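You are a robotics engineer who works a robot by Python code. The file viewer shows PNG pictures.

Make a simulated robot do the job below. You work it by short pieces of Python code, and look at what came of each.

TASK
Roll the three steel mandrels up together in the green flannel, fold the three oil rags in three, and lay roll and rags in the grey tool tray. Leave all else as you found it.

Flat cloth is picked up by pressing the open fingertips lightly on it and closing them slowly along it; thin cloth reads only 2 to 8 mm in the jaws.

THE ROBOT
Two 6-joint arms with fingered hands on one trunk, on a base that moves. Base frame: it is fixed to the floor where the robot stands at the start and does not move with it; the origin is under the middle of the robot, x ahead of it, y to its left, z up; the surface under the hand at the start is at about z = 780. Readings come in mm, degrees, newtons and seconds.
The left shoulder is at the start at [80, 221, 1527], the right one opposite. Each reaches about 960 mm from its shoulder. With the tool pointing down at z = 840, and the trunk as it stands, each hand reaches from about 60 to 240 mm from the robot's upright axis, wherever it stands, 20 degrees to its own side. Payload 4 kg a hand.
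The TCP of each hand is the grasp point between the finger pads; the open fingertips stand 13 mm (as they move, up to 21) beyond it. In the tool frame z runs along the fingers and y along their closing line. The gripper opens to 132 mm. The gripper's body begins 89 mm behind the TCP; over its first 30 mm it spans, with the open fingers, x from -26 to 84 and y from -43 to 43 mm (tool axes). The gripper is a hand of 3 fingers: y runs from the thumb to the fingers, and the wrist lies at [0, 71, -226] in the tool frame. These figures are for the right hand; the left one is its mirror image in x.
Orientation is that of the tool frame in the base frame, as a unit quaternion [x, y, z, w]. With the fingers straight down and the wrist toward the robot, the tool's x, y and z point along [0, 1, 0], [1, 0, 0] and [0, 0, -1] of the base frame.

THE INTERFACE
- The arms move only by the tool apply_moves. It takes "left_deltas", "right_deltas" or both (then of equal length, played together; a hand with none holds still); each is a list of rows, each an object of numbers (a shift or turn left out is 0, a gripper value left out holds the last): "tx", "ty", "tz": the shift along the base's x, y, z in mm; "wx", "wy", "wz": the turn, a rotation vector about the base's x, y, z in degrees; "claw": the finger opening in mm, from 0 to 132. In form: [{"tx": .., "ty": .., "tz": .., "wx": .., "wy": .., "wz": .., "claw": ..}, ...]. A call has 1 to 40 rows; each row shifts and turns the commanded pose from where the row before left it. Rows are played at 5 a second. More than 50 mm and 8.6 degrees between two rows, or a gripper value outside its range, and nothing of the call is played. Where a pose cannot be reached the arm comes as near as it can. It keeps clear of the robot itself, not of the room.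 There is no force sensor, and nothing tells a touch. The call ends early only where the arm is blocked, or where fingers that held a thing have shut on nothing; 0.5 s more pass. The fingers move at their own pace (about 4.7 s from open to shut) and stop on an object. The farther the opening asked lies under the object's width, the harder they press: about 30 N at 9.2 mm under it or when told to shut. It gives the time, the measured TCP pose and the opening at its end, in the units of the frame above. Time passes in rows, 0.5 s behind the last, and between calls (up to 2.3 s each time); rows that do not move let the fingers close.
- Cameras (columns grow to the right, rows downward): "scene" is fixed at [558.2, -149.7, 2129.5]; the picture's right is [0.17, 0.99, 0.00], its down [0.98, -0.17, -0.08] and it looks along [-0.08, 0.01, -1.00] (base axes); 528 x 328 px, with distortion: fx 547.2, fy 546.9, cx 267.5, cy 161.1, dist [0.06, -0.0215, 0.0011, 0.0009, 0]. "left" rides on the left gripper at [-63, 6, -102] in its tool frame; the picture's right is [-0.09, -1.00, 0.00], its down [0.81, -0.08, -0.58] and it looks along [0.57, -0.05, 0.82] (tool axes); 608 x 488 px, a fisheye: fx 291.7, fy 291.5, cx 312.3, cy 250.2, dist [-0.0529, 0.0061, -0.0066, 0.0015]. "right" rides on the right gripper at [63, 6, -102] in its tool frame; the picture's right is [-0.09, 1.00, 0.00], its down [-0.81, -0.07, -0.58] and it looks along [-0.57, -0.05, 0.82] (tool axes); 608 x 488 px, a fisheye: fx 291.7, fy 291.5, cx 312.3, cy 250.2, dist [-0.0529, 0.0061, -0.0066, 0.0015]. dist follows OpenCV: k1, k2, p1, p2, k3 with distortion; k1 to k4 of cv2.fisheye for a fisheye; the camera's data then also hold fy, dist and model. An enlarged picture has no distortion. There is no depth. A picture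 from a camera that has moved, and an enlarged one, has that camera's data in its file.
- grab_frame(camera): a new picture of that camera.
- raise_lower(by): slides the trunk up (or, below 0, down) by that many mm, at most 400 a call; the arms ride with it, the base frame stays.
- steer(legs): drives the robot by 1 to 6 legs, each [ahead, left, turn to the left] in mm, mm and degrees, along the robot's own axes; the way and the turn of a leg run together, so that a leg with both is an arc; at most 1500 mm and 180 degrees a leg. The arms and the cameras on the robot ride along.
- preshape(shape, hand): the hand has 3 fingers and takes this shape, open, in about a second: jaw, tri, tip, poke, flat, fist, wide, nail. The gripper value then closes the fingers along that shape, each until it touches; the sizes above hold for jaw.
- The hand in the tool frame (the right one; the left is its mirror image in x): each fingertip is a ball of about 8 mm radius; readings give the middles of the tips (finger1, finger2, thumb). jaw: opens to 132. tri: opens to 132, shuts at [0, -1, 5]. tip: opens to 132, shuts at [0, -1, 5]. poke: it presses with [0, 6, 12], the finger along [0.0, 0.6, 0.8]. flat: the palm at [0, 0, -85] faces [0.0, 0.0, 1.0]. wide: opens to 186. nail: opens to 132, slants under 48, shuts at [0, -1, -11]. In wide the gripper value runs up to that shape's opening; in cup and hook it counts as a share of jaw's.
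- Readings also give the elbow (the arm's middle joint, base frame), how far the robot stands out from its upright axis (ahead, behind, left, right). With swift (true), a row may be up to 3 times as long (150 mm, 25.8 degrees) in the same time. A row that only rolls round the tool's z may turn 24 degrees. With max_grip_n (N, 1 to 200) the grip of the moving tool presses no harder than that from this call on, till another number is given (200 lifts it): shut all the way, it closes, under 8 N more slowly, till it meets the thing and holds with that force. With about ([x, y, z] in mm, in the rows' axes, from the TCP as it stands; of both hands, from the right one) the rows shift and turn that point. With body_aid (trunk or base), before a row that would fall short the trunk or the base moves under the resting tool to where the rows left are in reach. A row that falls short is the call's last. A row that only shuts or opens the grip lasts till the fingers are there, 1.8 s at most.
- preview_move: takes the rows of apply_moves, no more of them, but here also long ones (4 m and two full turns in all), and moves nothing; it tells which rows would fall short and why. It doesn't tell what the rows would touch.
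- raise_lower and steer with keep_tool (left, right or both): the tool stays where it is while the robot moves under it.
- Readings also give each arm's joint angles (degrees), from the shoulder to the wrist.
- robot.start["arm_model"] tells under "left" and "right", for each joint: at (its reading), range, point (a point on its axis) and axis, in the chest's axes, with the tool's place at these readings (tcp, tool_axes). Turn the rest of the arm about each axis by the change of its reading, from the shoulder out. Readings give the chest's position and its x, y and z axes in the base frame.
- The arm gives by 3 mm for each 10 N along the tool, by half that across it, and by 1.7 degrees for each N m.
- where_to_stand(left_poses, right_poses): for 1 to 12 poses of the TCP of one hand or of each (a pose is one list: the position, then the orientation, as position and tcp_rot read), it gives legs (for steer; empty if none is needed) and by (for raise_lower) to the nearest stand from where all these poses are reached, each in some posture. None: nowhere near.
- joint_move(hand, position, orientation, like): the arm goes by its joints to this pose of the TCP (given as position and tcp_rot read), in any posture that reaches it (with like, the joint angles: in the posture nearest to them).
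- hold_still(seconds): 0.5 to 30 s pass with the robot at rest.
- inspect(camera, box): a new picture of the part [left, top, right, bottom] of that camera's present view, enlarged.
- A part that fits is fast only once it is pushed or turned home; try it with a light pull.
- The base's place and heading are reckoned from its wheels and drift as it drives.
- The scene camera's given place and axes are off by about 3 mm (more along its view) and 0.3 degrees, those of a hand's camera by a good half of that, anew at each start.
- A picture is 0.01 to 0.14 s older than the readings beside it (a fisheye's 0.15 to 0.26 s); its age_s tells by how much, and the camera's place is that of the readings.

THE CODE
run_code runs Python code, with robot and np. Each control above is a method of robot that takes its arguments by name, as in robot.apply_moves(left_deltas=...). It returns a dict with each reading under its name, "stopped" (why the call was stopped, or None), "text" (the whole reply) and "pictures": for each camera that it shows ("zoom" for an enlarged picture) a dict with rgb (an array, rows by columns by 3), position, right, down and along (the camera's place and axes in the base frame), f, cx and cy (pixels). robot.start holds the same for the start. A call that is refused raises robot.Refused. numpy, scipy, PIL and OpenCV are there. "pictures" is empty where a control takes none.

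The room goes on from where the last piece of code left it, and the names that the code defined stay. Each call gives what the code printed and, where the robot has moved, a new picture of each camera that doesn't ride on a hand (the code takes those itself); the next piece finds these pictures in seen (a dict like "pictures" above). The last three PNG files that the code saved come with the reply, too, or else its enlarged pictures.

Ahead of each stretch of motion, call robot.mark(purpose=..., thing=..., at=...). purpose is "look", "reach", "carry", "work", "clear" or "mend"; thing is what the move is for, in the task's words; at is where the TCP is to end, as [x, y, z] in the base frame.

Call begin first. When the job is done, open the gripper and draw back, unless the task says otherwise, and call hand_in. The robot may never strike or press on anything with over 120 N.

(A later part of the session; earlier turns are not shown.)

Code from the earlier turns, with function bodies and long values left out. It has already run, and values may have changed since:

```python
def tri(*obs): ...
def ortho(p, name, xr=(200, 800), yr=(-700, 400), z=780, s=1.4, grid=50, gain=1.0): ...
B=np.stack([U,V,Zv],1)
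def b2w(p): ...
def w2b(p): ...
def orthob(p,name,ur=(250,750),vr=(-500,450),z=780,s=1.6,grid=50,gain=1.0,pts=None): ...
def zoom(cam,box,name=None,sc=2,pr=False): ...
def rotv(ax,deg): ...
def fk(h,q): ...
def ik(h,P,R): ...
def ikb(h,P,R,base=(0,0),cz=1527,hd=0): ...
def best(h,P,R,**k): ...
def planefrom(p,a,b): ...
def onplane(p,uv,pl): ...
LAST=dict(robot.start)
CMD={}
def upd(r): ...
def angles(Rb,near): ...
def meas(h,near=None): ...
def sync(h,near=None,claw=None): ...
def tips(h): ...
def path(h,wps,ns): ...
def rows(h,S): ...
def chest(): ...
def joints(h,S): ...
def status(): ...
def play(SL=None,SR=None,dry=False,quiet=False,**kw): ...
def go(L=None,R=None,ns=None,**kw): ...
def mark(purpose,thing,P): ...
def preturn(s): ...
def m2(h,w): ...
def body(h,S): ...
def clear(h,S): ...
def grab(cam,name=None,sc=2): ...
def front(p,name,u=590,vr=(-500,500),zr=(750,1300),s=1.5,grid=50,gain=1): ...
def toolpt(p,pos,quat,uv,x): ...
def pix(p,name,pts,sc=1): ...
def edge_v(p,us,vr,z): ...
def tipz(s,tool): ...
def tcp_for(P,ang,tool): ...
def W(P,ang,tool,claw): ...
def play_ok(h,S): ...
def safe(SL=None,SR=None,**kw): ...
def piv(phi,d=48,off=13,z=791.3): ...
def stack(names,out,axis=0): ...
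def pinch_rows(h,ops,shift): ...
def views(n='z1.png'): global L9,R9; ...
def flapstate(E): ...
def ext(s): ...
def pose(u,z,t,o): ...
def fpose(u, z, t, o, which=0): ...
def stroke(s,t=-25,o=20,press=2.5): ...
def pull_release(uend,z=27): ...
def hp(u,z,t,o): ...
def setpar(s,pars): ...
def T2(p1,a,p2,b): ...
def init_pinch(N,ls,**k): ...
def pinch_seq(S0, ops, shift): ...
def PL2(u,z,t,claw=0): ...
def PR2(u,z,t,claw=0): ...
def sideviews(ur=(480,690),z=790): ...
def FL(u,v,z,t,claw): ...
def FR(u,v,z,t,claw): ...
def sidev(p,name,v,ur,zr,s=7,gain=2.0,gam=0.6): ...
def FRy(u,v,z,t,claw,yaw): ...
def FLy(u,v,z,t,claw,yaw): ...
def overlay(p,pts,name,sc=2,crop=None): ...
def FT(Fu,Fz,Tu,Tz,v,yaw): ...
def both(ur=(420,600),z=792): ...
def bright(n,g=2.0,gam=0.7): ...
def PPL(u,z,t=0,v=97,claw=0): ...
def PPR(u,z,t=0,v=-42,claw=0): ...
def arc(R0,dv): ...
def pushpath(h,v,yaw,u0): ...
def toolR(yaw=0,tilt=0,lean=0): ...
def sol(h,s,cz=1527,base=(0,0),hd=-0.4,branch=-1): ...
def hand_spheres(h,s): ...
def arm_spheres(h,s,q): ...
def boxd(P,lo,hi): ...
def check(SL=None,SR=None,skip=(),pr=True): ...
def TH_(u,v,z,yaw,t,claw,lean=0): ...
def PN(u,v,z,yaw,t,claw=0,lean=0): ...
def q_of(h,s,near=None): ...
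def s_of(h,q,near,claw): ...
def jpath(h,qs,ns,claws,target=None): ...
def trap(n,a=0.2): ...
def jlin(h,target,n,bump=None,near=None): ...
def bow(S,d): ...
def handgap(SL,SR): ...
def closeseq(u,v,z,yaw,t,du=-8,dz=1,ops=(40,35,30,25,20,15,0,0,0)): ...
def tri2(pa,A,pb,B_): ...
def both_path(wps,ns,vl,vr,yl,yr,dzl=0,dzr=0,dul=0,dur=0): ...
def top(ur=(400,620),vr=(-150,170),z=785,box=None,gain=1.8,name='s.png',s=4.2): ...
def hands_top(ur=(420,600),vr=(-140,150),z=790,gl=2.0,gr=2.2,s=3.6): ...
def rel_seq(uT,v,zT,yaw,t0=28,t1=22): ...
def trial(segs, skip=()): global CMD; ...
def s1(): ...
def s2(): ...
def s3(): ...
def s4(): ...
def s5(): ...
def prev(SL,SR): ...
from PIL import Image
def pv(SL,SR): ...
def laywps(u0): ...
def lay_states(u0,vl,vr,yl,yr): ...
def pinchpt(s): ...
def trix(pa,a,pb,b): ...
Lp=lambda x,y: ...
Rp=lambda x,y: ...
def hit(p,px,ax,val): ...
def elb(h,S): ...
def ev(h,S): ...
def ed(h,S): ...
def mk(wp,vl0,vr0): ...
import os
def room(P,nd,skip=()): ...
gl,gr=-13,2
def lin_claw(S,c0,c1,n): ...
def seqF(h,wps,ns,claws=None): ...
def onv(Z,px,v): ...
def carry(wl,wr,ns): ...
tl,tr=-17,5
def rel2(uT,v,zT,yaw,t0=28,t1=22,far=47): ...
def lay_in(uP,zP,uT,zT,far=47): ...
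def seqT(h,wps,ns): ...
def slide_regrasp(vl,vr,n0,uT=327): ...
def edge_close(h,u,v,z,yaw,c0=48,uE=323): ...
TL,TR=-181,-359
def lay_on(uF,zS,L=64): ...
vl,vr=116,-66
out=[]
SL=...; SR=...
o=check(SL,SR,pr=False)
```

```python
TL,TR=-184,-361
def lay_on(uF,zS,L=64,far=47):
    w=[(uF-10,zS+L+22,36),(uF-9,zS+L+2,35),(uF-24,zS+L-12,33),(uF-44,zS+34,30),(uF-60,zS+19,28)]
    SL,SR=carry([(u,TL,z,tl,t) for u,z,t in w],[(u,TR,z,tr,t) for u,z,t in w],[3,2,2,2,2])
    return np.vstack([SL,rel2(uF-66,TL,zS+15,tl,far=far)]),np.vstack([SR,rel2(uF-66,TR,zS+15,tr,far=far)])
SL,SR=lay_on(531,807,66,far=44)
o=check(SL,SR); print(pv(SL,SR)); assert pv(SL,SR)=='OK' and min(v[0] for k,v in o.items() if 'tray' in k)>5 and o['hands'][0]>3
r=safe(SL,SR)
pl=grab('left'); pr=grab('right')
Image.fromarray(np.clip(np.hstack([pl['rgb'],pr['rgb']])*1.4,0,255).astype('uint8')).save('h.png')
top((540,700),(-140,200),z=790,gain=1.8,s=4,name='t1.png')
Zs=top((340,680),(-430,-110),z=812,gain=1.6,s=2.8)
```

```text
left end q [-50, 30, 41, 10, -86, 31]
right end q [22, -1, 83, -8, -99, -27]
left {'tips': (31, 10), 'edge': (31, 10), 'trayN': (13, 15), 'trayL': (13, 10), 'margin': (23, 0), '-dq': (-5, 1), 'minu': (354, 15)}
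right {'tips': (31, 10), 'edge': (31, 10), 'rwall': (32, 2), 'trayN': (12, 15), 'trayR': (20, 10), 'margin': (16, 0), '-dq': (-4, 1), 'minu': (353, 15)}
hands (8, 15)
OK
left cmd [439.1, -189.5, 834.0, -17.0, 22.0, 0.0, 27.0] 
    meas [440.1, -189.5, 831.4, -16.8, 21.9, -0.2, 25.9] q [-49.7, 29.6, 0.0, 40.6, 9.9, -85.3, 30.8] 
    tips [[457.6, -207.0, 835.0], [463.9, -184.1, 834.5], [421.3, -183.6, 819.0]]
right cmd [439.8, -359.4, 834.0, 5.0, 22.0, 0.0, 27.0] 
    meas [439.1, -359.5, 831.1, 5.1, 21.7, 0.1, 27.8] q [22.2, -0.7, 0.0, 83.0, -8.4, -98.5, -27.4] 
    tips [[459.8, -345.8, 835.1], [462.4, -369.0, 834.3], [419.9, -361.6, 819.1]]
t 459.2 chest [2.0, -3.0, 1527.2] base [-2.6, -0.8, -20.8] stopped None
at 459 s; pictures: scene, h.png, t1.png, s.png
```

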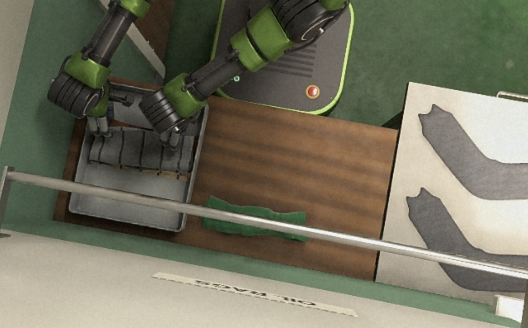

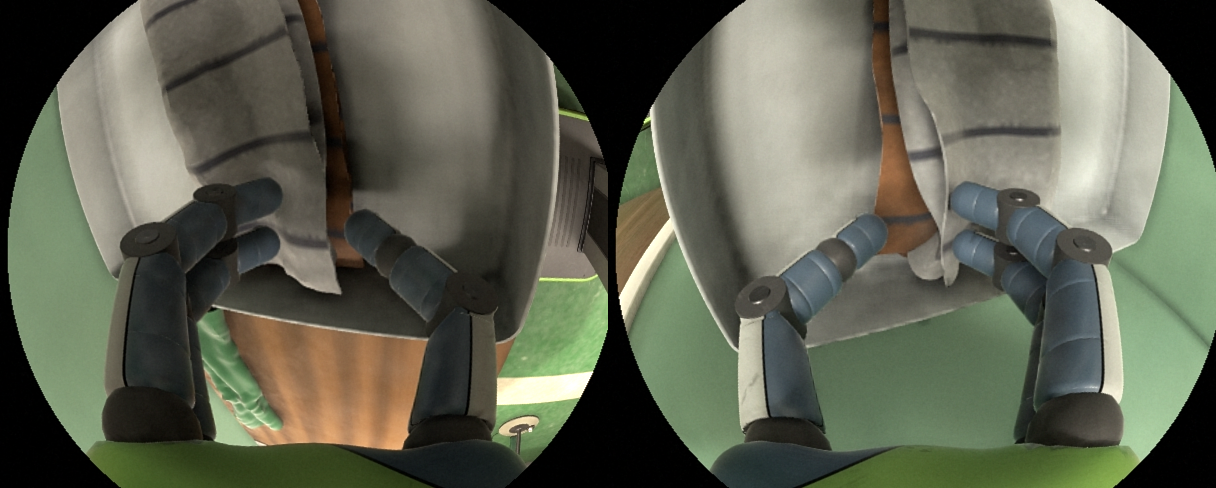

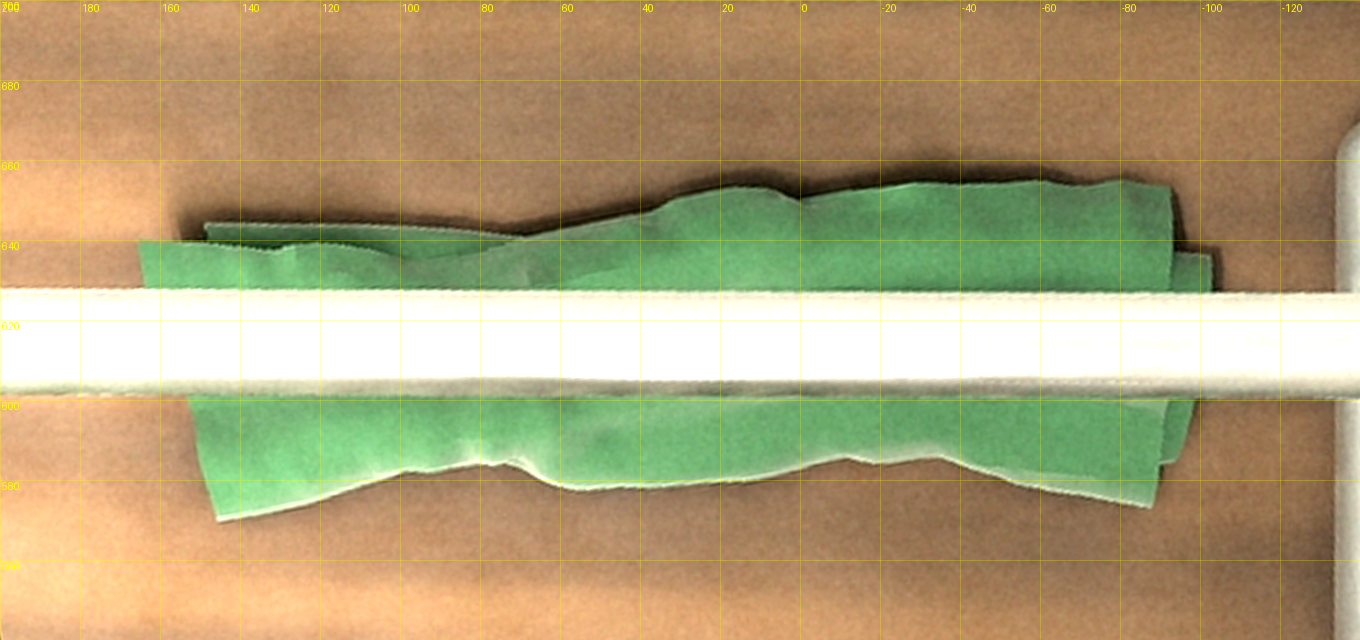

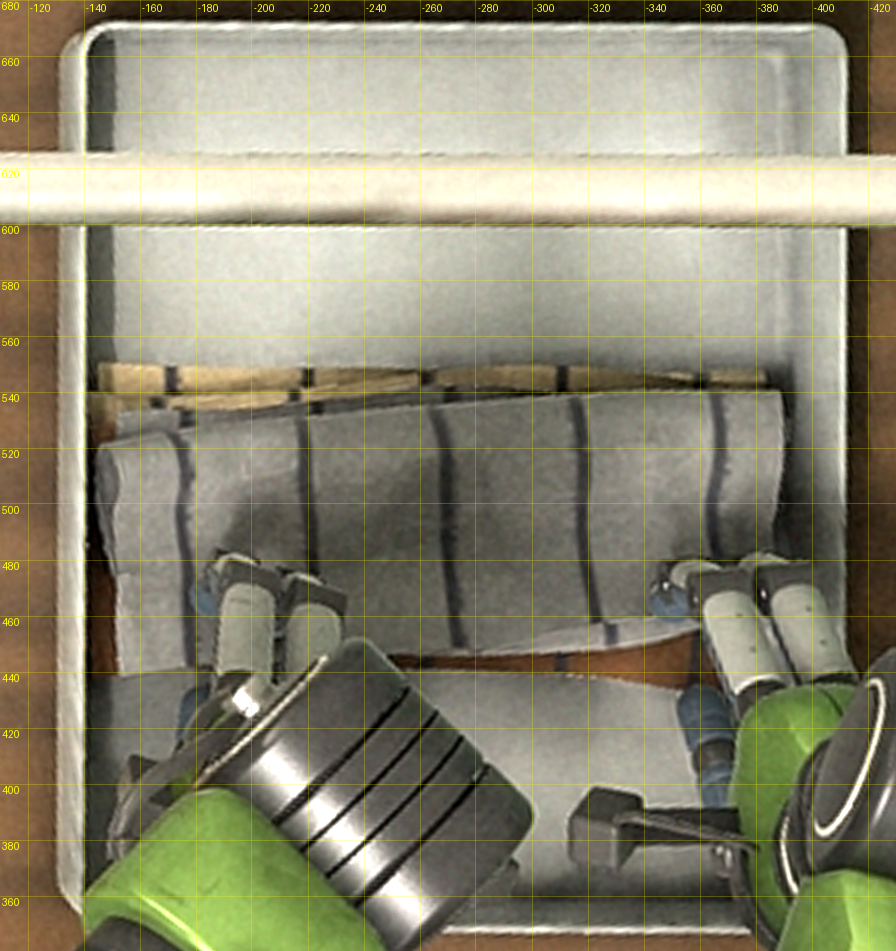

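```python
Za=zoom('left',[180,60,440,340],'z1.png',1.6); Zb=zoom('right',[200,60,460,340],'z2.png',1.6)
```

```text
at 459 s; pictures: z1.png, z2.png
```

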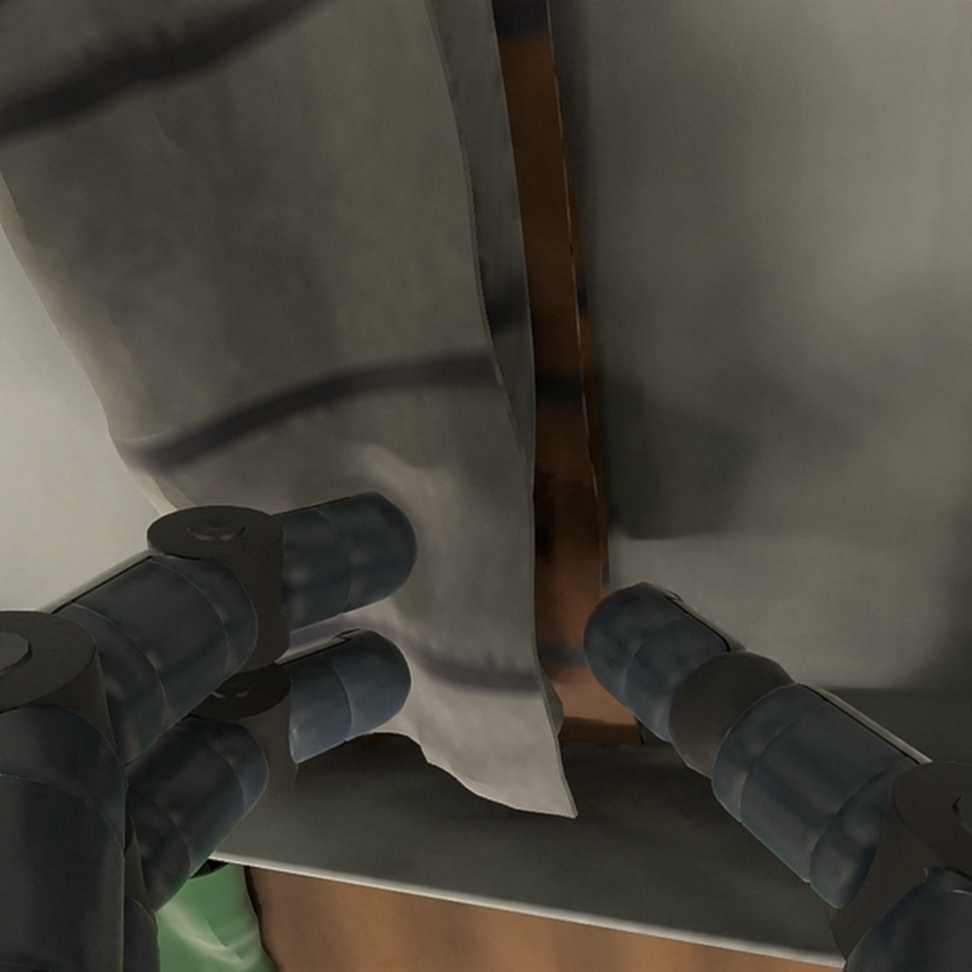

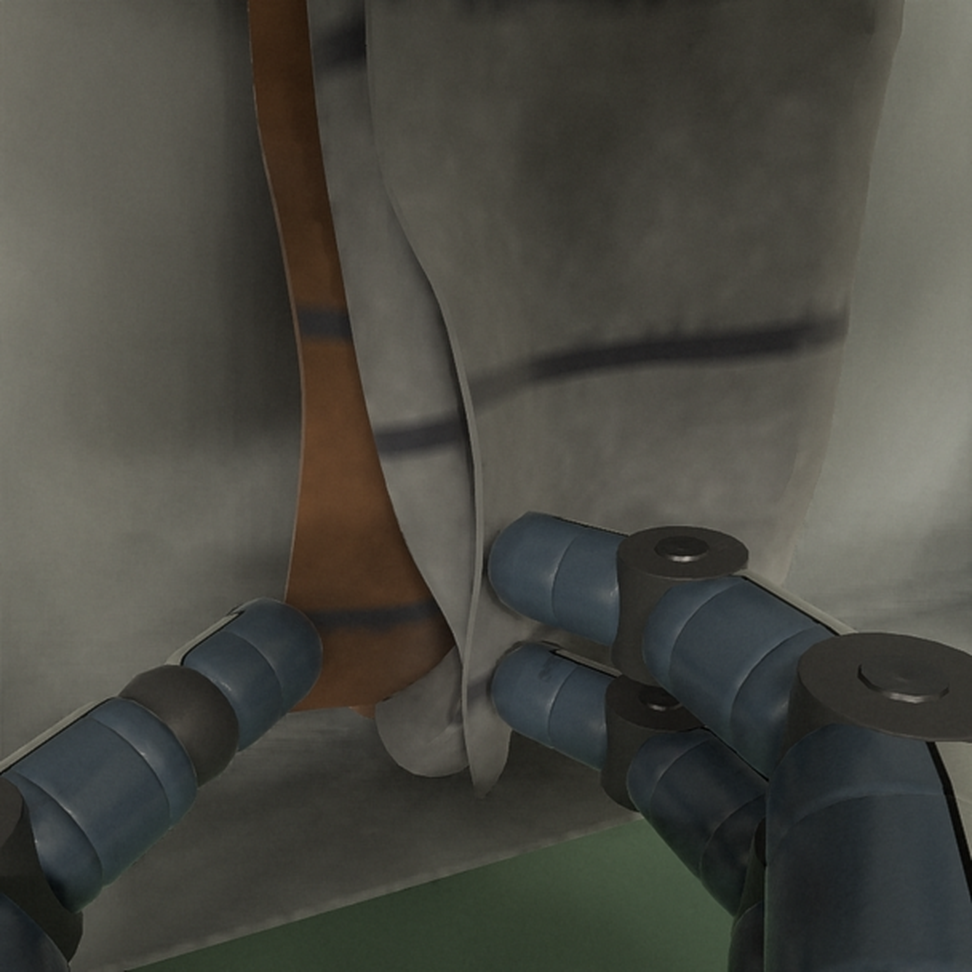

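```python
def room(P,nd,skip=()):
    o={'bench':boxd(P[nd:],(324,-455,700),(700,900,781)),'tips':(P[:nd,2]-P[:nd,3]).min()-780.3,'wall':(700-P[:,0]-P[:,3]).min(),'rwall':(P[:,1]-P[:,3]+462).min(),'rail':boxd(P,(590,-400,1203),(614,560,1225))}
    o['trayN']=boxd(P,(344,-407,781),(351,-136,835)); o['trayF']=boxd(P,(663,-407,781),(669,-136,835)); o['trayL']=boxd(P,(344,-142,781),(669,-136,835)); o['trayR']=boxd(P,(344,-407,781),(669,-402,835))
    return o
SR=seqF('right',[(469,-359,831,21,27,5),(467,-359,822,20,27,5),(444,-359,815,19,27,5),(443,-359,832,20,27,5)],[1,1,4,2])
o=check(None,SR); r=robot.preview_move(right_deltas=rows('right',SR)); print(r['text'][:60])
assert 'every row' in r['text'] and o['hands'][0]>4 and o['right trayN'][0]>3
mark('work','smooth folded grey oil rag',SR[-1])
r=safe(None,SR)
Zb=zoom('right',[200,60,460,340],'z2.png',1.6)
Zs=top((340,680),(-430,-110),z=812,gain=1.6,s=2.8)
```

```text
left end q [-50, 29, 41, 10, -86, 31]
right end q [23, -2, 84, -9, -100, -28]
left {'tips': (32, 0), 'trayN': (21, 0), 'trayL': (22, 0), 'margin': (29, 0), '-dq': (0, 0), 'minu': (354, 0)}
right {'tips': (12, 5), 'rwall': (38, 0), 'trayN': (-3, 5), 'trayR': (22, 5), 'margin': (15, 7), '-dq': (-3, 0), 'minu': (338, 7)}
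hands (8, 7)
every row is in reach
right fingertips at the last pose, as 
Traceback (most recent call last):
  File "code230", line 7, in <module>
    assert 'every row' in r['text'] and o['hands'][0]>4 and o['right trayN'][0]>3
           ^^^^^^^^^^^^^^^^^^^^^^^^^^^^^^^^^^^^^^^^^^^^^^^^^^^^^^^^^^^^^^^^^^^^^^
AssertionError
at 459 s; pictures: scene
```

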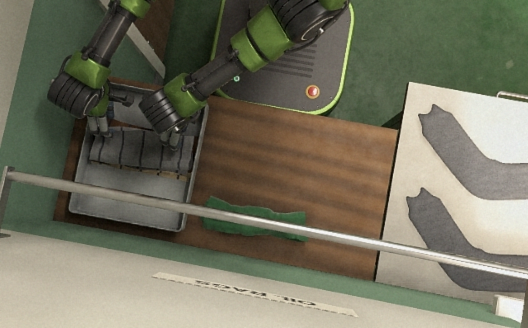

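```python
SR=seqF('right',[(469,-359,831,21,27,5),(467,-359,822,19,27,5),(448,-359,816,16,18,5),(448,-359,834,18,18,5)],[1,1,3,2])
o=check(None,SR); r=robot.preview_move(right_deltas=rows('right',SR)); print(r['text'][:60])
assert 'every row' in r['text'] and o['hands'][0]>4 and o['right trayN'][0]>4
mark('work','smooth folded grey oil rag',SR[-1])
r=safe(None,SR)
Zb=zoom('right',[200,60,460,340],'z2.png',1.6)
Zs=top((340,680),(-430,-110),z=812,gain=1.6,s=2.8)
```

```text
left end q [-50, 29, 41, 10, -86, 31]
right end q [22, 0, 82, -10, -102, -27]
left {'tips': (32, 0), 'trayN': (21, 0), 'trayL': (22, 0), 'margin': (29, 0), '-dq': (0, 0), 'minu': (354, 0)}
right {'tips': (17, 3), 'rwall': (38, 0), 'trayN': (11, 4), 'trayR': (22, 1), 'margin': (13, 6), '-dq': (-3, 0), 'minu': (351, 6)}
hands (8, 6)
every row is in reach
right fingertips at the last pose, as 
left cmd [439.1, -189.5, 834.0, -17.0, 22.0, 0.0, 27.0] 
    meas [439.8, -189.5, 831.5, -16.8, 21.9, -0.2, 25.9] q [-49.8, 29.6, 0.0, 40.6, 9.9, -85.3, 30.9] 
    tips [[457.2, -207.0, 835.1], [463.6, -184.1, 834.6], [421.0, -183.6, 819.1]]
right cmd [430.4, -360.5, 833.5, 5.0, 18.0, 0.0, 18.0] 
    meas [429.7, -360.7, 830.7, 5.1, 17.9, -0.2, 17.8] q [21.7, 0.1, 0.0, 82.1, -10.1, -101.7, -27.1] 
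    tips [[446.9, -346.8, 831.3], [448.2, -370.9, 831.0], [413.5, -362.2, 821.9]]
t 461.1 chest [1.8, -2.8, 1527.2] base [-2.6, -0.8, -20.8] stopped None
at 461 s; pictures: scene, z2.png, s.png
```

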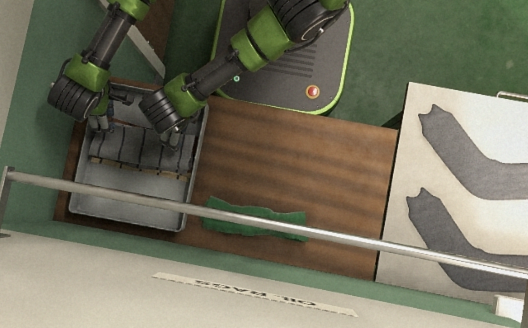

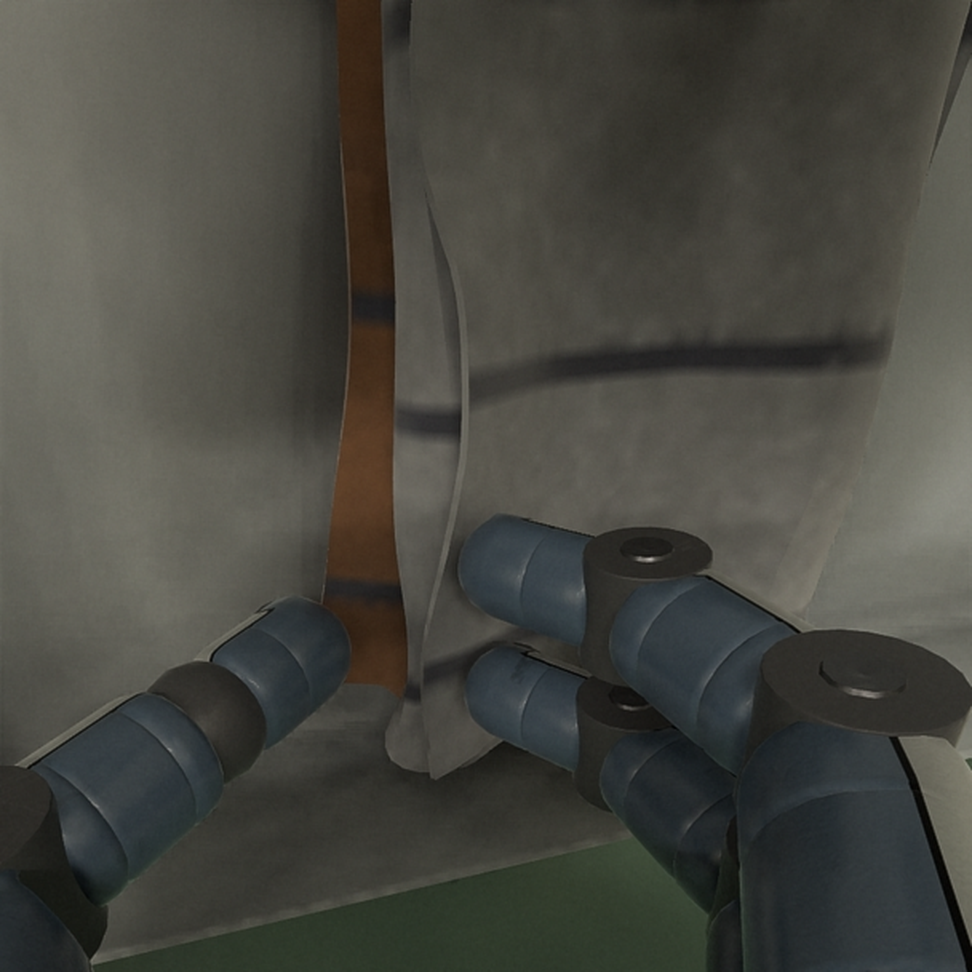

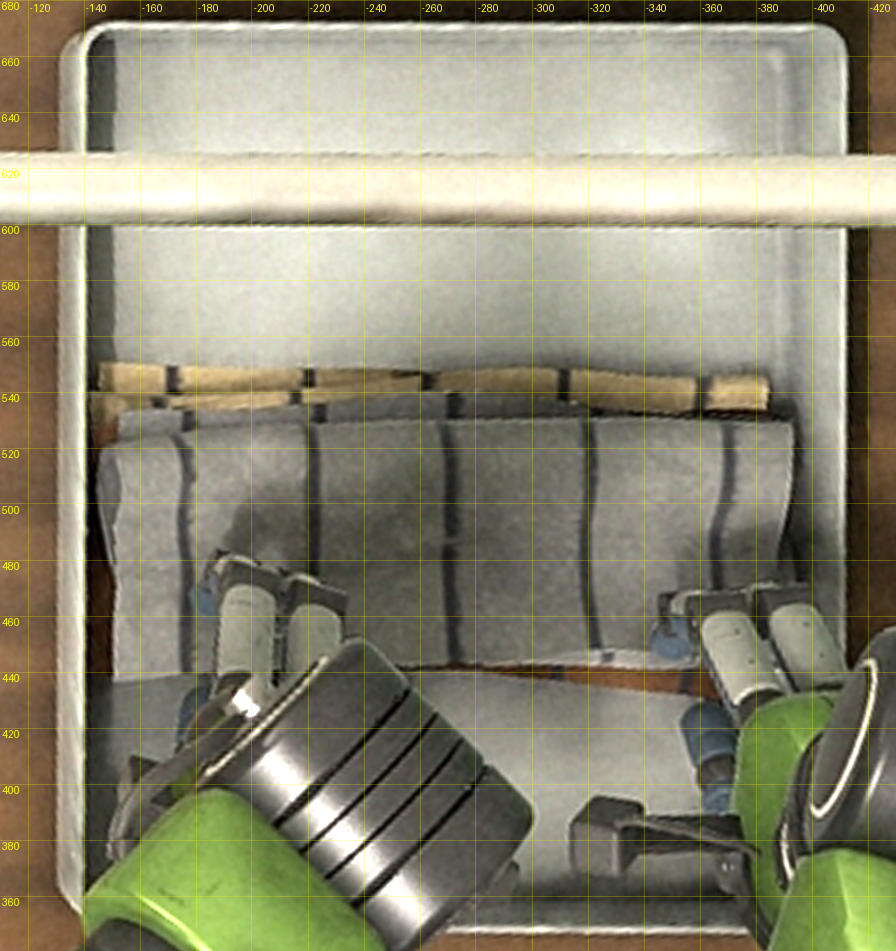

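```python
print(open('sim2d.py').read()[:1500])
import contextlib
@contextlib.contextmanager
def hyp(dz=0,dv=0,du=0):
    k=list(LAST['chest position']); LAST['chest position']=list(np.array(k)+b2w([du,dv,dz]))
    try: yield
    finally: LAST['chest position']=k
def sols(h,s):
    C,Rc=chest(); return [(np.round(q).astype(int).tolist(),round(m)) for q,m in ik(h,Rc.T@(b2w(s[:3])-C),Rc.T@B@toolR(*s[3:6])) if m>-15]
for dz,dv in ((-250,0),(-300,0),(-350,0),(-120,-130),(-180,-130)):
    with hyp(dz,dv):
        print('---',dz,dv)
        for nm,u,vc,z,t in (('grasp',607,28,793,0),('high',590,-120,880,0),('place',595,-272,796,-6),('above',595,-272,880,0)):
            print(nm,sols('left',[u,vc+50,z,-180,t,0]),sols('right',[u,vc-50,z,180,t,0]))
```

```text
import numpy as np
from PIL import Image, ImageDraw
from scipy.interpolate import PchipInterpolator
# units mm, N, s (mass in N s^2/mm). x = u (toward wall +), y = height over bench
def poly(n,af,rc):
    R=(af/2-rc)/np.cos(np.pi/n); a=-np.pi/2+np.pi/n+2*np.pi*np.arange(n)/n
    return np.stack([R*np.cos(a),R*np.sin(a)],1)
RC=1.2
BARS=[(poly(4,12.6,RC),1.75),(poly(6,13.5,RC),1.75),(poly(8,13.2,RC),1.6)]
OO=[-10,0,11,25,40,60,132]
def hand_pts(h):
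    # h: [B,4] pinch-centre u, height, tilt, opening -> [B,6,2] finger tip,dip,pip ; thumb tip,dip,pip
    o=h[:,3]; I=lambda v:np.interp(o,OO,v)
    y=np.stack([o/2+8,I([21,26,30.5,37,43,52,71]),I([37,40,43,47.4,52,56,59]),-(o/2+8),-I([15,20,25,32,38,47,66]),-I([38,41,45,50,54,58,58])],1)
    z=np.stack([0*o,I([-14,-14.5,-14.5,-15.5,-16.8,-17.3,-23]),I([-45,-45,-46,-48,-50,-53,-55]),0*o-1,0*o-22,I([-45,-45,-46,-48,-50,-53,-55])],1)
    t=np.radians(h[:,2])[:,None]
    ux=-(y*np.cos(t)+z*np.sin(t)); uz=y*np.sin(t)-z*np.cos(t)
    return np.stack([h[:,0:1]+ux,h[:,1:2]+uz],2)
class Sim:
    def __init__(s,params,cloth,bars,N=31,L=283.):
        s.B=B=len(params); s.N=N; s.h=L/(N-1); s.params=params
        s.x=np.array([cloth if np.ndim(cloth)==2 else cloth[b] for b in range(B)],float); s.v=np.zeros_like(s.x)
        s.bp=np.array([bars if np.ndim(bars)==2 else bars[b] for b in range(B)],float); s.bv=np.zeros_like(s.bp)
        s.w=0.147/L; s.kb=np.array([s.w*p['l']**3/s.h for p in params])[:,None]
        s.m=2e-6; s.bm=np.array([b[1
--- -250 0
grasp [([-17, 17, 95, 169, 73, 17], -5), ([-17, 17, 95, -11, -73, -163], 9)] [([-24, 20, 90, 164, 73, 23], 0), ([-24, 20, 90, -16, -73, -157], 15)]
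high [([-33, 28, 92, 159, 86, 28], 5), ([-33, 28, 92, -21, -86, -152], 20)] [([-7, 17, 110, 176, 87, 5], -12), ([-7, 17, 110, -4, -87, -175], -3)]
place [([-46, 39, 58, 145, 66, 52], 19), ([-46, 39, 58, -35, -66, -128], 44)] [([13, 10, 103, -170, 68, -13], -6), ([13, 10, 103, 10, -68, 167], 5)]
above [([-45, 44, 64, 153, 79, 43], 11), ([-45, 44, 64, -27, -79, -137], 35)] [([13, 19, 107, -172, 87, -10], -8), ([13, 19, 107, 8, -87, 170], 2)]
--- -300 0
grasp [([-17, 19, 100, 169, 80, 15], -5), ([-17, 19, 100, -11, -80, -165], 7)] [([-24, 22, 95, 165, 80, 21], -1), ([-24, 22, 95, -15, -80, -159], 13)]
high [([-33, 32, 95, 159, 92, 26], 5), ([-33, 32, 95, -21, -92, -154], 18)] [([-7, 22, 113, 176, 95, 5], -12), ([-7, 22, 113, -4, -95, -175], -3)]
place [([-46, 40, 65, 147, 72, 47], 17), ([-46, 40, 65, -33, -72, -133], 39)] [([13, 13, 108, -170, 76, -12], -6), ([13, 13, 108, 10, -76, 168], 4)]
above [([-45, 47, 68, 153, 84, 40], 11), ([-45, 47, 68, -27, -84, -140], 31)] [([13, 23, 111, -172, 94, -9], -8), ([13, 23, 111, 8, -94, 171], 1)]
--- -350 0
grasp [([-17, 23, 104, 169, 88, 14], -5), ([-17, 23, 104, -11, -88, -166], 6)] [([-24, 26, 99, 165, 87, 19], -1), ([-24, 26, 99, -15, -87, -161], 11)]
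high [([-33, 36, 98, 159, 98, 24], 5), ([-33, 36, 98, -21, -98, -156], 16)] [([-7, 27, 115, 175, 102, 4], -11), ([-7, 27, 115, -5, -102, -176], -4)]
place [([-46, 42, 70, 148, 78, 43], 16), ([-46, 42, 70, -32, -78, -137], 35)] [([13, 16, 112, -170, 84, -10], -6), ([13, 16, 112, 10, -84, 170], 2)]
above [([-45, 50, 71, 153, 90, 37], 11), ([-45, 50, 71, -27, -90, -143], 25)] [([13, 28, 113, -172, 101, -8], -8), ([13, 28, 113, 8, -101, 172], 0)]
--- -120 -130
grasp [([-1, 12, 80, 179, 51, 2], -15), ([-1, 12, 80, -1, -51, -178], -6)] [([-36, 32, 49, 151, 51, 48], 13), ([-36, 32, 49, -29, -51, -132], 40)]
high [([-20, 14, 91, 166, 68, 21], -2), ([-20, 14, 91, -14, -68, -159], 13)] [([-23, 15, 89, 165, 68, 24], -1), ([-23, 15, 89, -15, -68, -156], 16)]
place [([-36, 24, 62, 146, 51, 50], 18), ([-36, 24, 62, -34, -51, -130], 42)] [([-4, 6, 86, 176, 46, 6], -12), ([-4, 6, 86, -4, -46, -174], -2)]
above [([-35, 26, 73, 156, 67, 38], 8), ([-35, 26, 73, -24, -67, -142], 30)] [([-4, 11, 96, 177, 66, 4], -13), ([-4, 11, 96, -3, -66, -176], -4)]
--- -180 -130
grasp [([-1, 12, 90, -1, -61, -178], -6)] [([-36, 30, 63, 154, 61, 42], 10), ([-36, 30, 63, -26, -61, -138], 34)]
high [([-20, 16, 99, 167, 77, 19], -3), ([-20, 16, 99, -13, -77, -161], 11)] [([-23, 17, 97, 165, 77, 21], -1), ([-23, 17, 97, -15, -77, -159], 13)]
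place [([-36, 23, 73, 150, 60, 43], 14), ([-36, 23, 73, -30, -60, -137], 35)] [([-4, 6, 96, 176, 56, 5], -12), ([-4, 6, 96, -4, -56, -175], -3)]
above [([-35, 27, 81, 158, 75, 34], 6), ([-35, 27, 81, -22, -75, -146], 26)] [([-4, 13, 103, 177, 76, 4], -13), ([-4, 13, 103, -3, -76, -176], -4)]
at 461 s; pictures: none, as the robot has not moved
```

```python
def sol1(h,s):
    C,Rc=chest(); L=[(q,m) for q,m in ik(h,Rc.T@(b2w(s[:3])-C),Rc.T@B@toolR(*s[3:6])) if q[4]<0]
    if not L: return None,-99
    q,m=L[0]
    return q,(m if q[5]<0 else -(q[5]-172)-16 if q[5]>172 else -16-(172-q[5]))
def gap(sl,ql,sr,qr):
    A=arm_spheres('left',sl,ql)[0]; Bb=arm_spheres('right',sr,qr)[0]
    return (np.linalg.norm(A[:,None,:3]-Bb[None,:,:3],axis=2)-A[:,None,3]-Bb[None,:,3]).min()
print(np.round(toolR(180,0,8)[:,2],2),np.round(toolR(-180,0,8)[:,2],2))
res=[]
for dz in (-120,-170,-220):
 for dv in (0,-80,-120):
  for vL,vR in ((88,-52),(88,-35),(88,-15),(80,-5)):
   for ll,lr in ((0,0),(5,0),(8,0),(8,-4),(8,-8),(-5,0),(-8,0),(-8,4),(-8,8)):
    for ol,orr in ((0,-6),(0,-12),(-6,-6),(-6,-12),(0,-18),(-6,-18)):
        ms=[];gs=[]
        for d,(u,dvv,z,t) in ((0,(607,0,793,0)),(dv,(595,-300,796,-6)),(dv,(595,-300,870,0))):
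            with hyp(dz,d):
                sl=np.array([u,vL+dvv,z,-180+ol,t,ll,45.]); sr=np.array([u,vR+dvv,z,180+orr,t,lr,45.])
                ql,ml=sol1('left',sl); qr,mr=sol1('right',sr); ms+=[ml,mr]
                gs.append(gap(sl,ql,sr,qr) if ql is not None and qr is not None else -99)
        if min(ms)>2 and min(gs)>0: res.append((abs(orr)+abs(ol)*.5+abs(ll)*.7+abs(lr)*.7,dz,dv,vL,vR,ll,lr,ol,orr,np.round(ms).astype(int).tolist(),np.round(gs).astype(int).tolist()))
res.sort()
for x in res[:25]: print(x)
print([x for x in res if x[2]==0][:5]); print([x for x in res if x[2]==-80][:8])
```

```text
[-0.   -0.14 -0.99] [ 0.   -0.14 -0.99]
(14.399999999999999, -120, -120, 88, -15, 8, -4, 0, -6, [8, 30, 40, 5, 30, 2], [16, 14, 16])
(15.0, -170, -120, 88, -52, 0, 0, -6, -12, [3, 30, 29, 8, 21, 4], [9, 6, 9])
(15.0, -120, -120, 88, -52, 0, 0, -6, -12, [4, 34, 34, 10, 24, 5], [9, 6, 9])
(15.5, -220, -120, 88, -52, 5, 0, 0, -12, [8, 26, 32, 6, 25, 3], [21, 15, 21])
(15.5, -170, -120, 88, -52, 5, 0, 0, -12, [9, 30, 36, 8, 28, 4], [21, 15, 21])
(15.5, -120, -120, 88, -52, 5, 0, 0, -12, [10, 34, 41, 10, 30, 5], [21, 15, 21])
(17.2, -220, -120, 80, -5, 8, -8, 0, -6, [8, 25, 33, 4, 26, 3], [8, 6, 8])
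(17.2, -170, -120, 80, -5, 8, -8, 0, -6, [9, 27, 37, 4, 29, 3], [8, 6, 8])
(17.2, -120, -120, 80, -5, 8, -8, 0, -6, [9, 30, 42, 4, 31, 2], [8, 6, 8])
(17.6, -220, -120, 88, -52, 8, 0, 0, -12, [7, 26, 32, 6, 26, 3], [33, 27, 33])
(17.6, -220, -120, 88, -35, 8, 0, 0, -12, [7, 28, 32, 8, 26, 5], [16, 10, 16])
(17.6, -170, -120, 88, -52, 8, 0, 0, -12, [8, 30, 36, 8, 28, 4], [33, 27, 33])
(17.6, -170, -120, 88, -35, 8, 0, 0, -12, [8, 32, 36, 11, 28, 6], [16, 10, 16])
(17.6, -120, -120, 88, -52, 8, 0, 0, -12, [8, 34, 40, 10, 30, 5], [33, 27, 33])
(17.6, -120, -120, 88, -35, 8, 0, 0, -12, [8, 36, 40, 13, 30, 8], [16, 10, 16])
(17.6, -120, -80, 88, -35, 8, 0, 0, -12, [8, 36, 46, 6, 35, 2], [16, 10, 16])
(20.400000000000002, -220, -120, 88, -52, 8, -4, 0, -12, [7, 26, 32, 5, 26, 3], [48, 41, 48])
(20.400000000000002, -220, -120, 88, -35, 8, -4, 0, -12, [7, 28, 32, 8, 26, 5], [31, 24, 31])
(20.400000000000002, -220, -120, 88, -15, 8, -4, 0, -12, [7, 31, 32, 11, 26, 7], [11, 4, 11])
(20.400000000000002, -220, -80, 88, -15, 8, -4, 0, -12, [7, 31, 37, 5, 29, 3], [11, 4, 11])
(20.400000000000002, -170, -120, 88, -52, 8, -4, 0, -12, [8, 29, 36, 6, 28, 4], [48, 41, 48])
(20.400000000000002, -170, -120, 88, -35, 8, -4, 0, -12, [8, 31, 36, 9, 28, 6], [31, 24, 31])
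(20.400000000000002, -170, -120, 88, -15, 8, -4, 0, -12, [8, 34, 36, 12, 28, 8], [11, 4, 11])
(20.400000000000002, -170, -80, 88, -15, 8, -4, 0, -12, [8, 34, 41, 6, 32, 3], [11, 4, 11])
(20.400000000000002, -120, -120, 88, -52, 8, -4, 0, -12, [8, 33, 40, 8, 30, 4], [48, 41, 48])
[]
[(17.6, -120, -80, 88, -35, 8, 0, 0, -12, [8, 36, 46, 6, 35, 2], [16, 10, 16]), (20.400000000000002, -220, -80, 88, -15, 8, -4, 0, -12, [7, 31, 37, 5, 29, 3], [11, 4, 11]), (20.400000000000002, -170, -80, 88, -15, 8, -4, 0, -12, [8, 34, 41, 6, 32, 3], [11, 4, 11]), (20.400000000000002, -120, -80, 88, -15, 8, -4, 0, -12, [8, 38, 46, 7, 35, 4], [11, 4, 11]), (21.5, -220, -80, 88, -52, 5, 0, 0, -18, [8, 33, 36, 8, 29, 4], [14, 6, 14]), (21.5, -170, -80, 88, -52, 5, 0, 0, -18, [9, 36, 41, 10, 32, 6], [14, 6, 14]), (21.5, -120, -80, 88, -52, 5, 0, 0, -18, [10, 41, 47, 13, 35, 7], [14, 6, 14]), (23.200000000000003, -220, -80, 80, -5, 8, -8, 0, -12, [8, 32, 38, 6, 30, 4], [7, 1, 7])]
at 461 s; pictures: none, as the robot has not moved
```

```python
ps=grab('scene')
Zs=zoom('scene',[40,0,380,170],'z1.png',2)
orthob(ps,'t1.png',ur=(-200,450),vr=(-700,400),z=0,s=1.1,grid=50,gain=1.6)
orthob(ps,'t2.png',ur=(-200,450),vr=(-700,400),z=290,s=1.1,grid=50,gain=1.6)
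print(os.listdir('pics')[:10],len(os.listdir('pics')))
```

```text
['011_zoom.png', '001_scene.png', '366_zoom.png', '624_zoom.json', '458_zoom.json', '681_zoom.json', '944_zoom.png', '687_left.png', '573_right.png', '176_zoom.json'] 1652
at 461 s; pictures: z1.png, t1.png, t2.png
```

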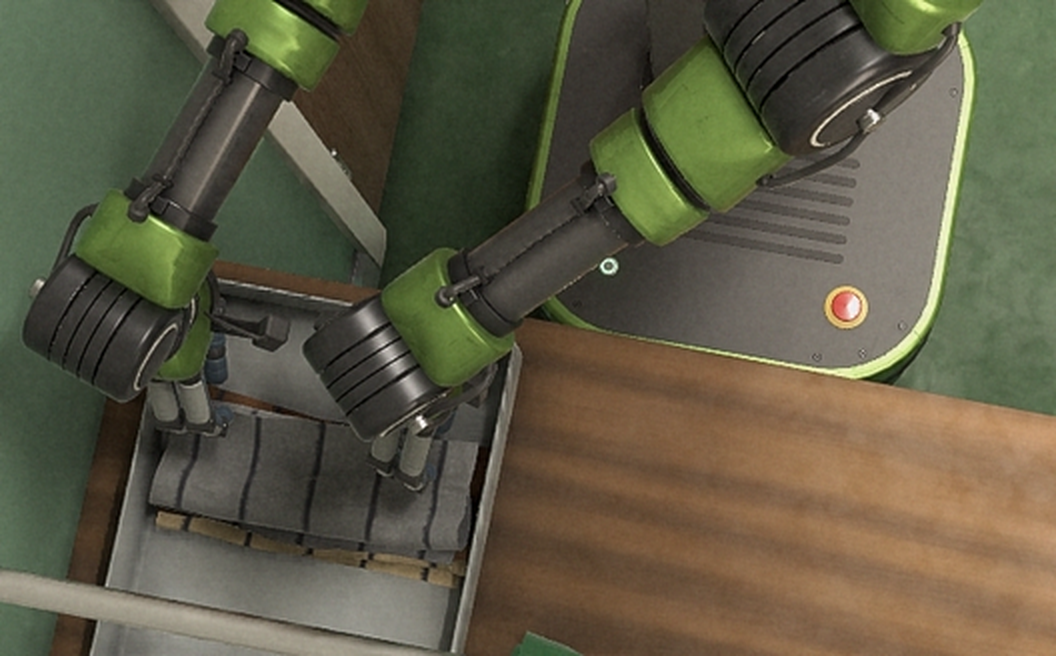

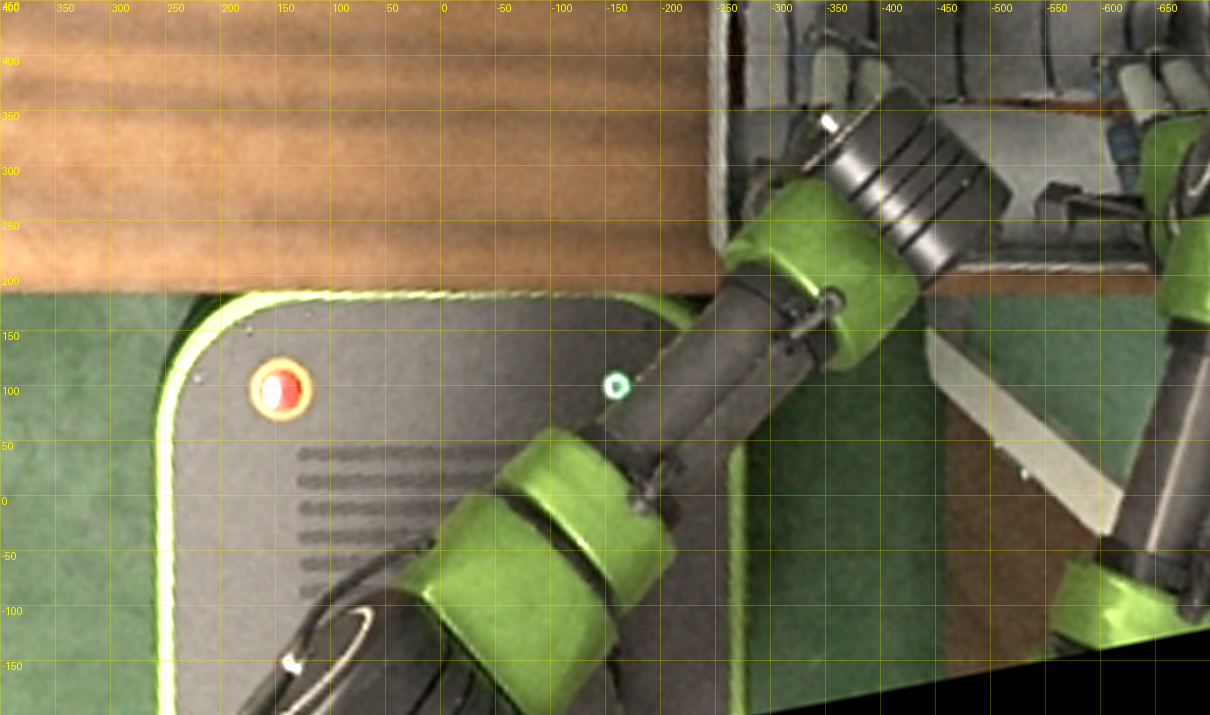

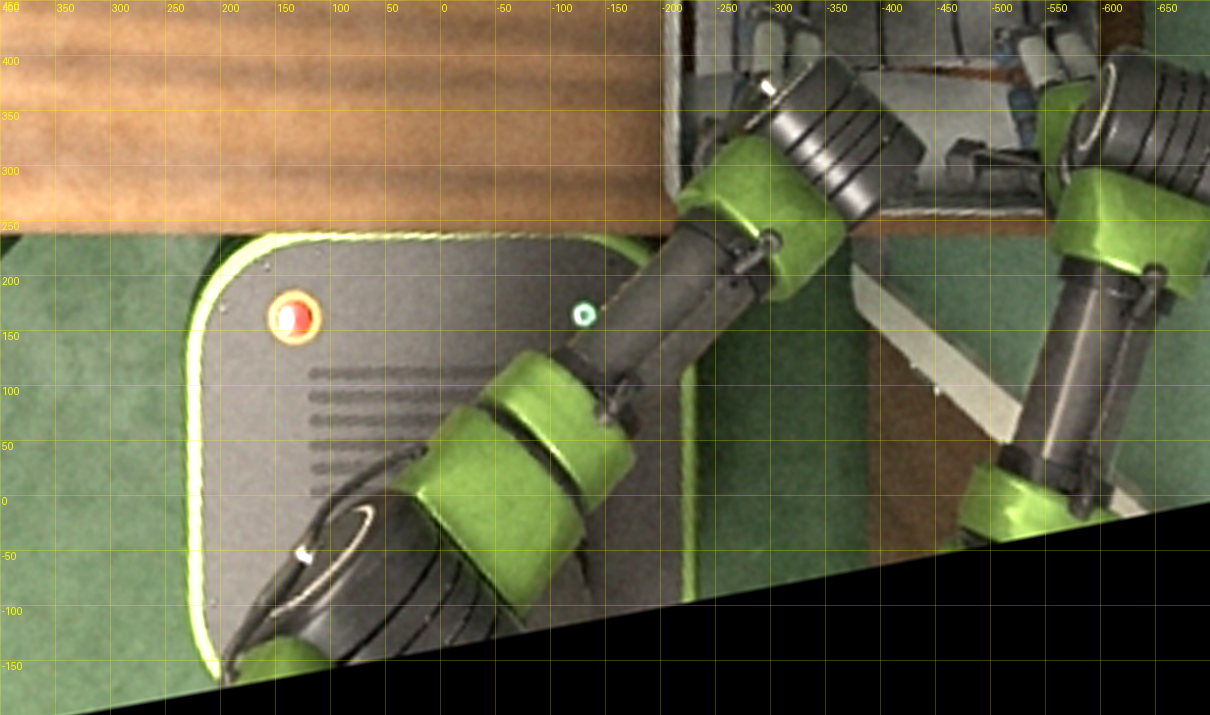

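```python
tL=np.array([545,92,1000,-180,0,8,66.]); tR=np.array([545,-40,1000,168,0,0,76.])
print(sols('left',tL),sols('right',tR))
def build(n=26,bl=(0,0,0),br=(0,0,0)):
    out=[]
    for h,t,b,up in (('left',tL,bl,[447,-182,895,-19,26,0,36]),('right',tR,br,[440,-355,895,7,24,0,32])):
        A=path(h,[up],[3]); keep=CMD[h].copy(); CMD[h]=A[-1].copy()
        q=sol1(h,t)[0]
        S=bow(jlin(h,t,n,near=q),b); CMD[h]=keep
        S[:,6]=np.minimum(t[6],up[6]+5*np.arange(1,n+1))
        out.append(np.vstack([A,S]))
    return out
SL,SR=build()
o=check(SL,SR); print(handgap(SL,SR)); play(SL,SR,dry=True); print(play_ok('left',SL),play_ok('right',SR))
print(np.round(SL[::3])); print(np.round(SR[::3]))
```

```text
[([-14, 5, 103, 177, 67, 17], -13), ([-14, 5, 103, -3, -67, -163], 9)] [([-26, 10, 96, 155, 75, 38], 9), ([-26, 10, 96, -25, -75, -142], 30)]
left end q [-14, 5, 103, -3, -67, -163]
right end q [-26, 10, 96, -25, -75, -142]
left {'tips': (47, 0), 'rail': (35, 27), 'trayN': (32, 0), 'trayL': (28, 0), 'margin': (9, 28), '-dq': (-11, 1), 'minu': (352, 2)}
right {'tips': (49, 0), 'rwall': (40, 0), 'rail': (34, 28), 'trayN': (31, 0), 'trayR': (29, 0), 'margin': (8, 2), '-dq': (-7, 1), 'minu': (350, 2)}
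hands (-18, 16)
[10, 14, 16, 16, 16, 16, 17, 20, 22, 3, -10, -13, -12, -14, -12, -16, -18, -16, -9, -13, -15, -3, 1, 20, 32, 29, 27, 26, 25]
left rows 29 max step 29.9 mm 8.5 deg min margin 9 max dq 11 end q [-14.0, 5.0, 103.0, -3.0, -67.0, -163.0]
right rows 29 max step 30.1 mm 7.9 deg min margin 8 max dq 7 end q [-26.0, 10.0, 96.0, -25.0, -75.0, -142.0]
every row is in reach
left fingertips at the last pose, as now bent (base frame): [[528.0, -86.0, 991.0], [520.0, -108.0, 995.0], [564.0, -112.0, 994.0]]
right fingertips at the last pose, as now bent (base frame): [[475.0, -228.0, 992.0], [488.0, -208.0, 992.0], [511.0, -237.0, 993.0]]
True True
[[ 441. -188.  850.  -18.   23.    0.   29.]
 [ 449. -182.  895.  -20.   26.   -0.   41.]
 [ 466. -190.  904.  -30.   30.   -4.   56.]
 [ 489. -195.  928.  -52.   40.   -5.   66.]
 [ 502. -181.  954.  -75.   47.    1.   66.]
 [ 506. -148.  972.  -97.   48.   12.   66.]
 [ 510.  -97.  982. -121.   39.   22.   66.]
 [ 518.  -30.  986. -147.   23.   24.   66.]
 [ 534.   47.  992. -170.    6.   16.   66.]
 [ 544.   89.  999. -179.    0.    9.   66.]]
[[ 433. -359.  849.    6.   20.    0.   22.]
 [ 441. -354.  895.    8.   24.   -0.   37.]
 [ 462. -331.  903.   19.   26.   -1.   52.]
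 [ 494. -282.  917.   41.   28.   -3.   67.]
 [ 514. -230.  931.   64.   28.   -7.   76.]
 [ 525. -180.  944.   88.   24.  -10.   76.]
 [ 531. -136.  957.  112.   18.  -11.   76.]
 [ 535.  -96.  972.  136.   11.   -9.   76.]
 [ 541.  -60.  989.  157.    4.   -4.   76.]
 [ 545.  -42.  999.  167.    0.   -0.   76.]]
at 461 s; pictures: scene
```

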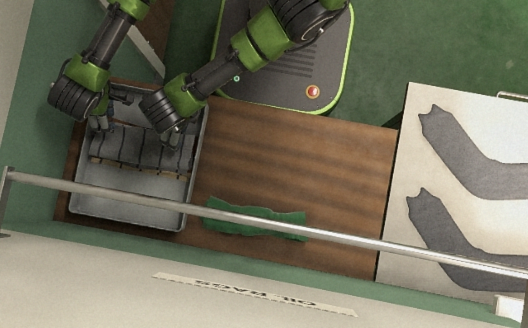

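```python
for bl,br in (((0,70,0),(0,-15,0)),((-10,100,0),(-10,-15,0))):
    SL,SR=build(28,bl,br)
    o=check(SL,SR); print(handgap(SL,SR),pv(SL,SR),play_ok('left',SL),play_ok('right',SR))
```

```text
left end q [-14, 5, 103, -3, -67, -163]
right end q [-26, 10, 96, -25, -75, -142]
left {'tips': (47, 0), 'rail': (35, 29), 'trayN': (32, 0), 'trayL': (28, 0), 'margin': (9, 30), '-dq': (-11, 1), 'minu': (352, 2)}
right {'tips': (49, 0), 'rwall': (40, 0), 'rail': (34, 30), 'trayN': (31, 0), 'trayR': (29, 0), 'margin': (8, 2), '-dq': (-7, 1), 'minu': (350, 2)}
hands (10, 0)
[10, 14, 16, 17, 20, 26, 33, 44, 59, 57, 47, 40, 35, 32, 30, 28, 28, 27, 29, 28, 28, 29, 32, 37, 44, 54, 48, 38, 31, 27, 25] OK True True
left end q [-14, 5, 103, -3, -67, -163]
right end q [-26, 10, 96, -25, -75, -142]
left {'tips': (47, 0), 'rail': (35, 30), 'trayN': (32, 0), 'trayL': (28, 0), 'margin': (9, 30), '-dq': (-11, 1), 'minu': (352, 2)}
right {'tips': (49, 0), 'rwall': (40, 0), 'rail': (34, 30), 'trayN': (31, 0), 'trayR': (29, 0), 'margin': (8, 2), '-dq': (-7, 1), 'minu': (350, 2)}
hands (10, 0)
[10, 14, 16, 18, 22, 29, 39, 54, 72, 73, 67, 62, 59, 58, 57, 56, 55, 55, 53, 51, 50, 50, 51, 53, 57, 63, 54, 41, 33, 27, 25] OK True True
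at 461 s; pictures: scene
```

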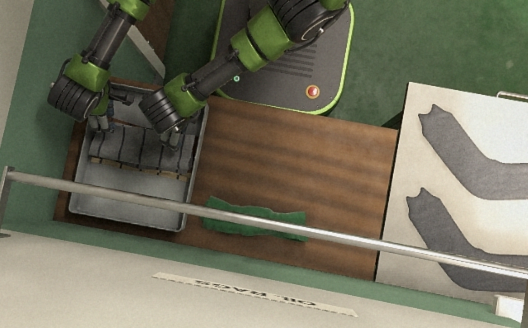

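```python
SL,SR=build(28,(0,80,0),(0,-15,0))
assert pv(SL,SR)=='OK' and min(handgap(SL,SR))>8
mark('reach','flannel roll with the mandrels',[607,88,830])
r=safe(SL,SR,quiet=True)
assert not r['stopped']
r=robot.raise_lower(by=-115); upd(r); print(r['stopped'])
for h in CMD: CMD[h][2]-=115
status()
pl=grab('left'); pr=grab('right')
Image.fromarray(np.clip(np.hstack([pl['rgb'],pr['rgb']])*1.4,0,255).astype('uint8')).save('h.png')
orthob(pl,'ol.png',ur=(550,680),vr=(-120,180),z=790,s=4.5,grid=10,gain=2)
orthob(pr,'or.png',ur=(550,680),vr=(-120,180),z=790,s=4.5,grid=10,gain=2)
stack(['ol.png','or.png'],'o.png',0)
Zs=top((340,680),(-430,-110),z=812,gain=1.5,s=2.8)
Image.open('h.png').save('h.png')
```

```text
None
left cmd [545.0, 92.0, 885.0, -180.0, 0.0, 8.0, 66.0] 
    meas [545.6, 92.2, 883.7, -180.0, 0.3, 8.0, 65.1] q [-13.8, 4.5, 0.0, 103.1, -3.0, -67.2, -163.0] 
    tips [[504.0, 104.1, 876.9], [504.6, 79.9, 880.5], [586.9, 91.8, 879.8]]
right cmd [545.0, -40.0, 885.0, 168.0, 0.0, 0.0, 76.0] 
    meas [544.2, -40.2, 882.6, 168.1, -0.1, 0.1, 75.9] q [-26.5, 9.5, 0.0, 97.0, -24.6, -74.4, -141.8] 
    tips [[496.1, -42.6, 876.0], [502.5, -19.3, 876.6], [590.5, -50.3, 879.1]]
t 470.4 chest [3.2, -0.9, 1412.0] base [-2.6, -0.8, -20.8] stopped None
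at 470 s; pictures: scene, o.png, s.png, h.png
```

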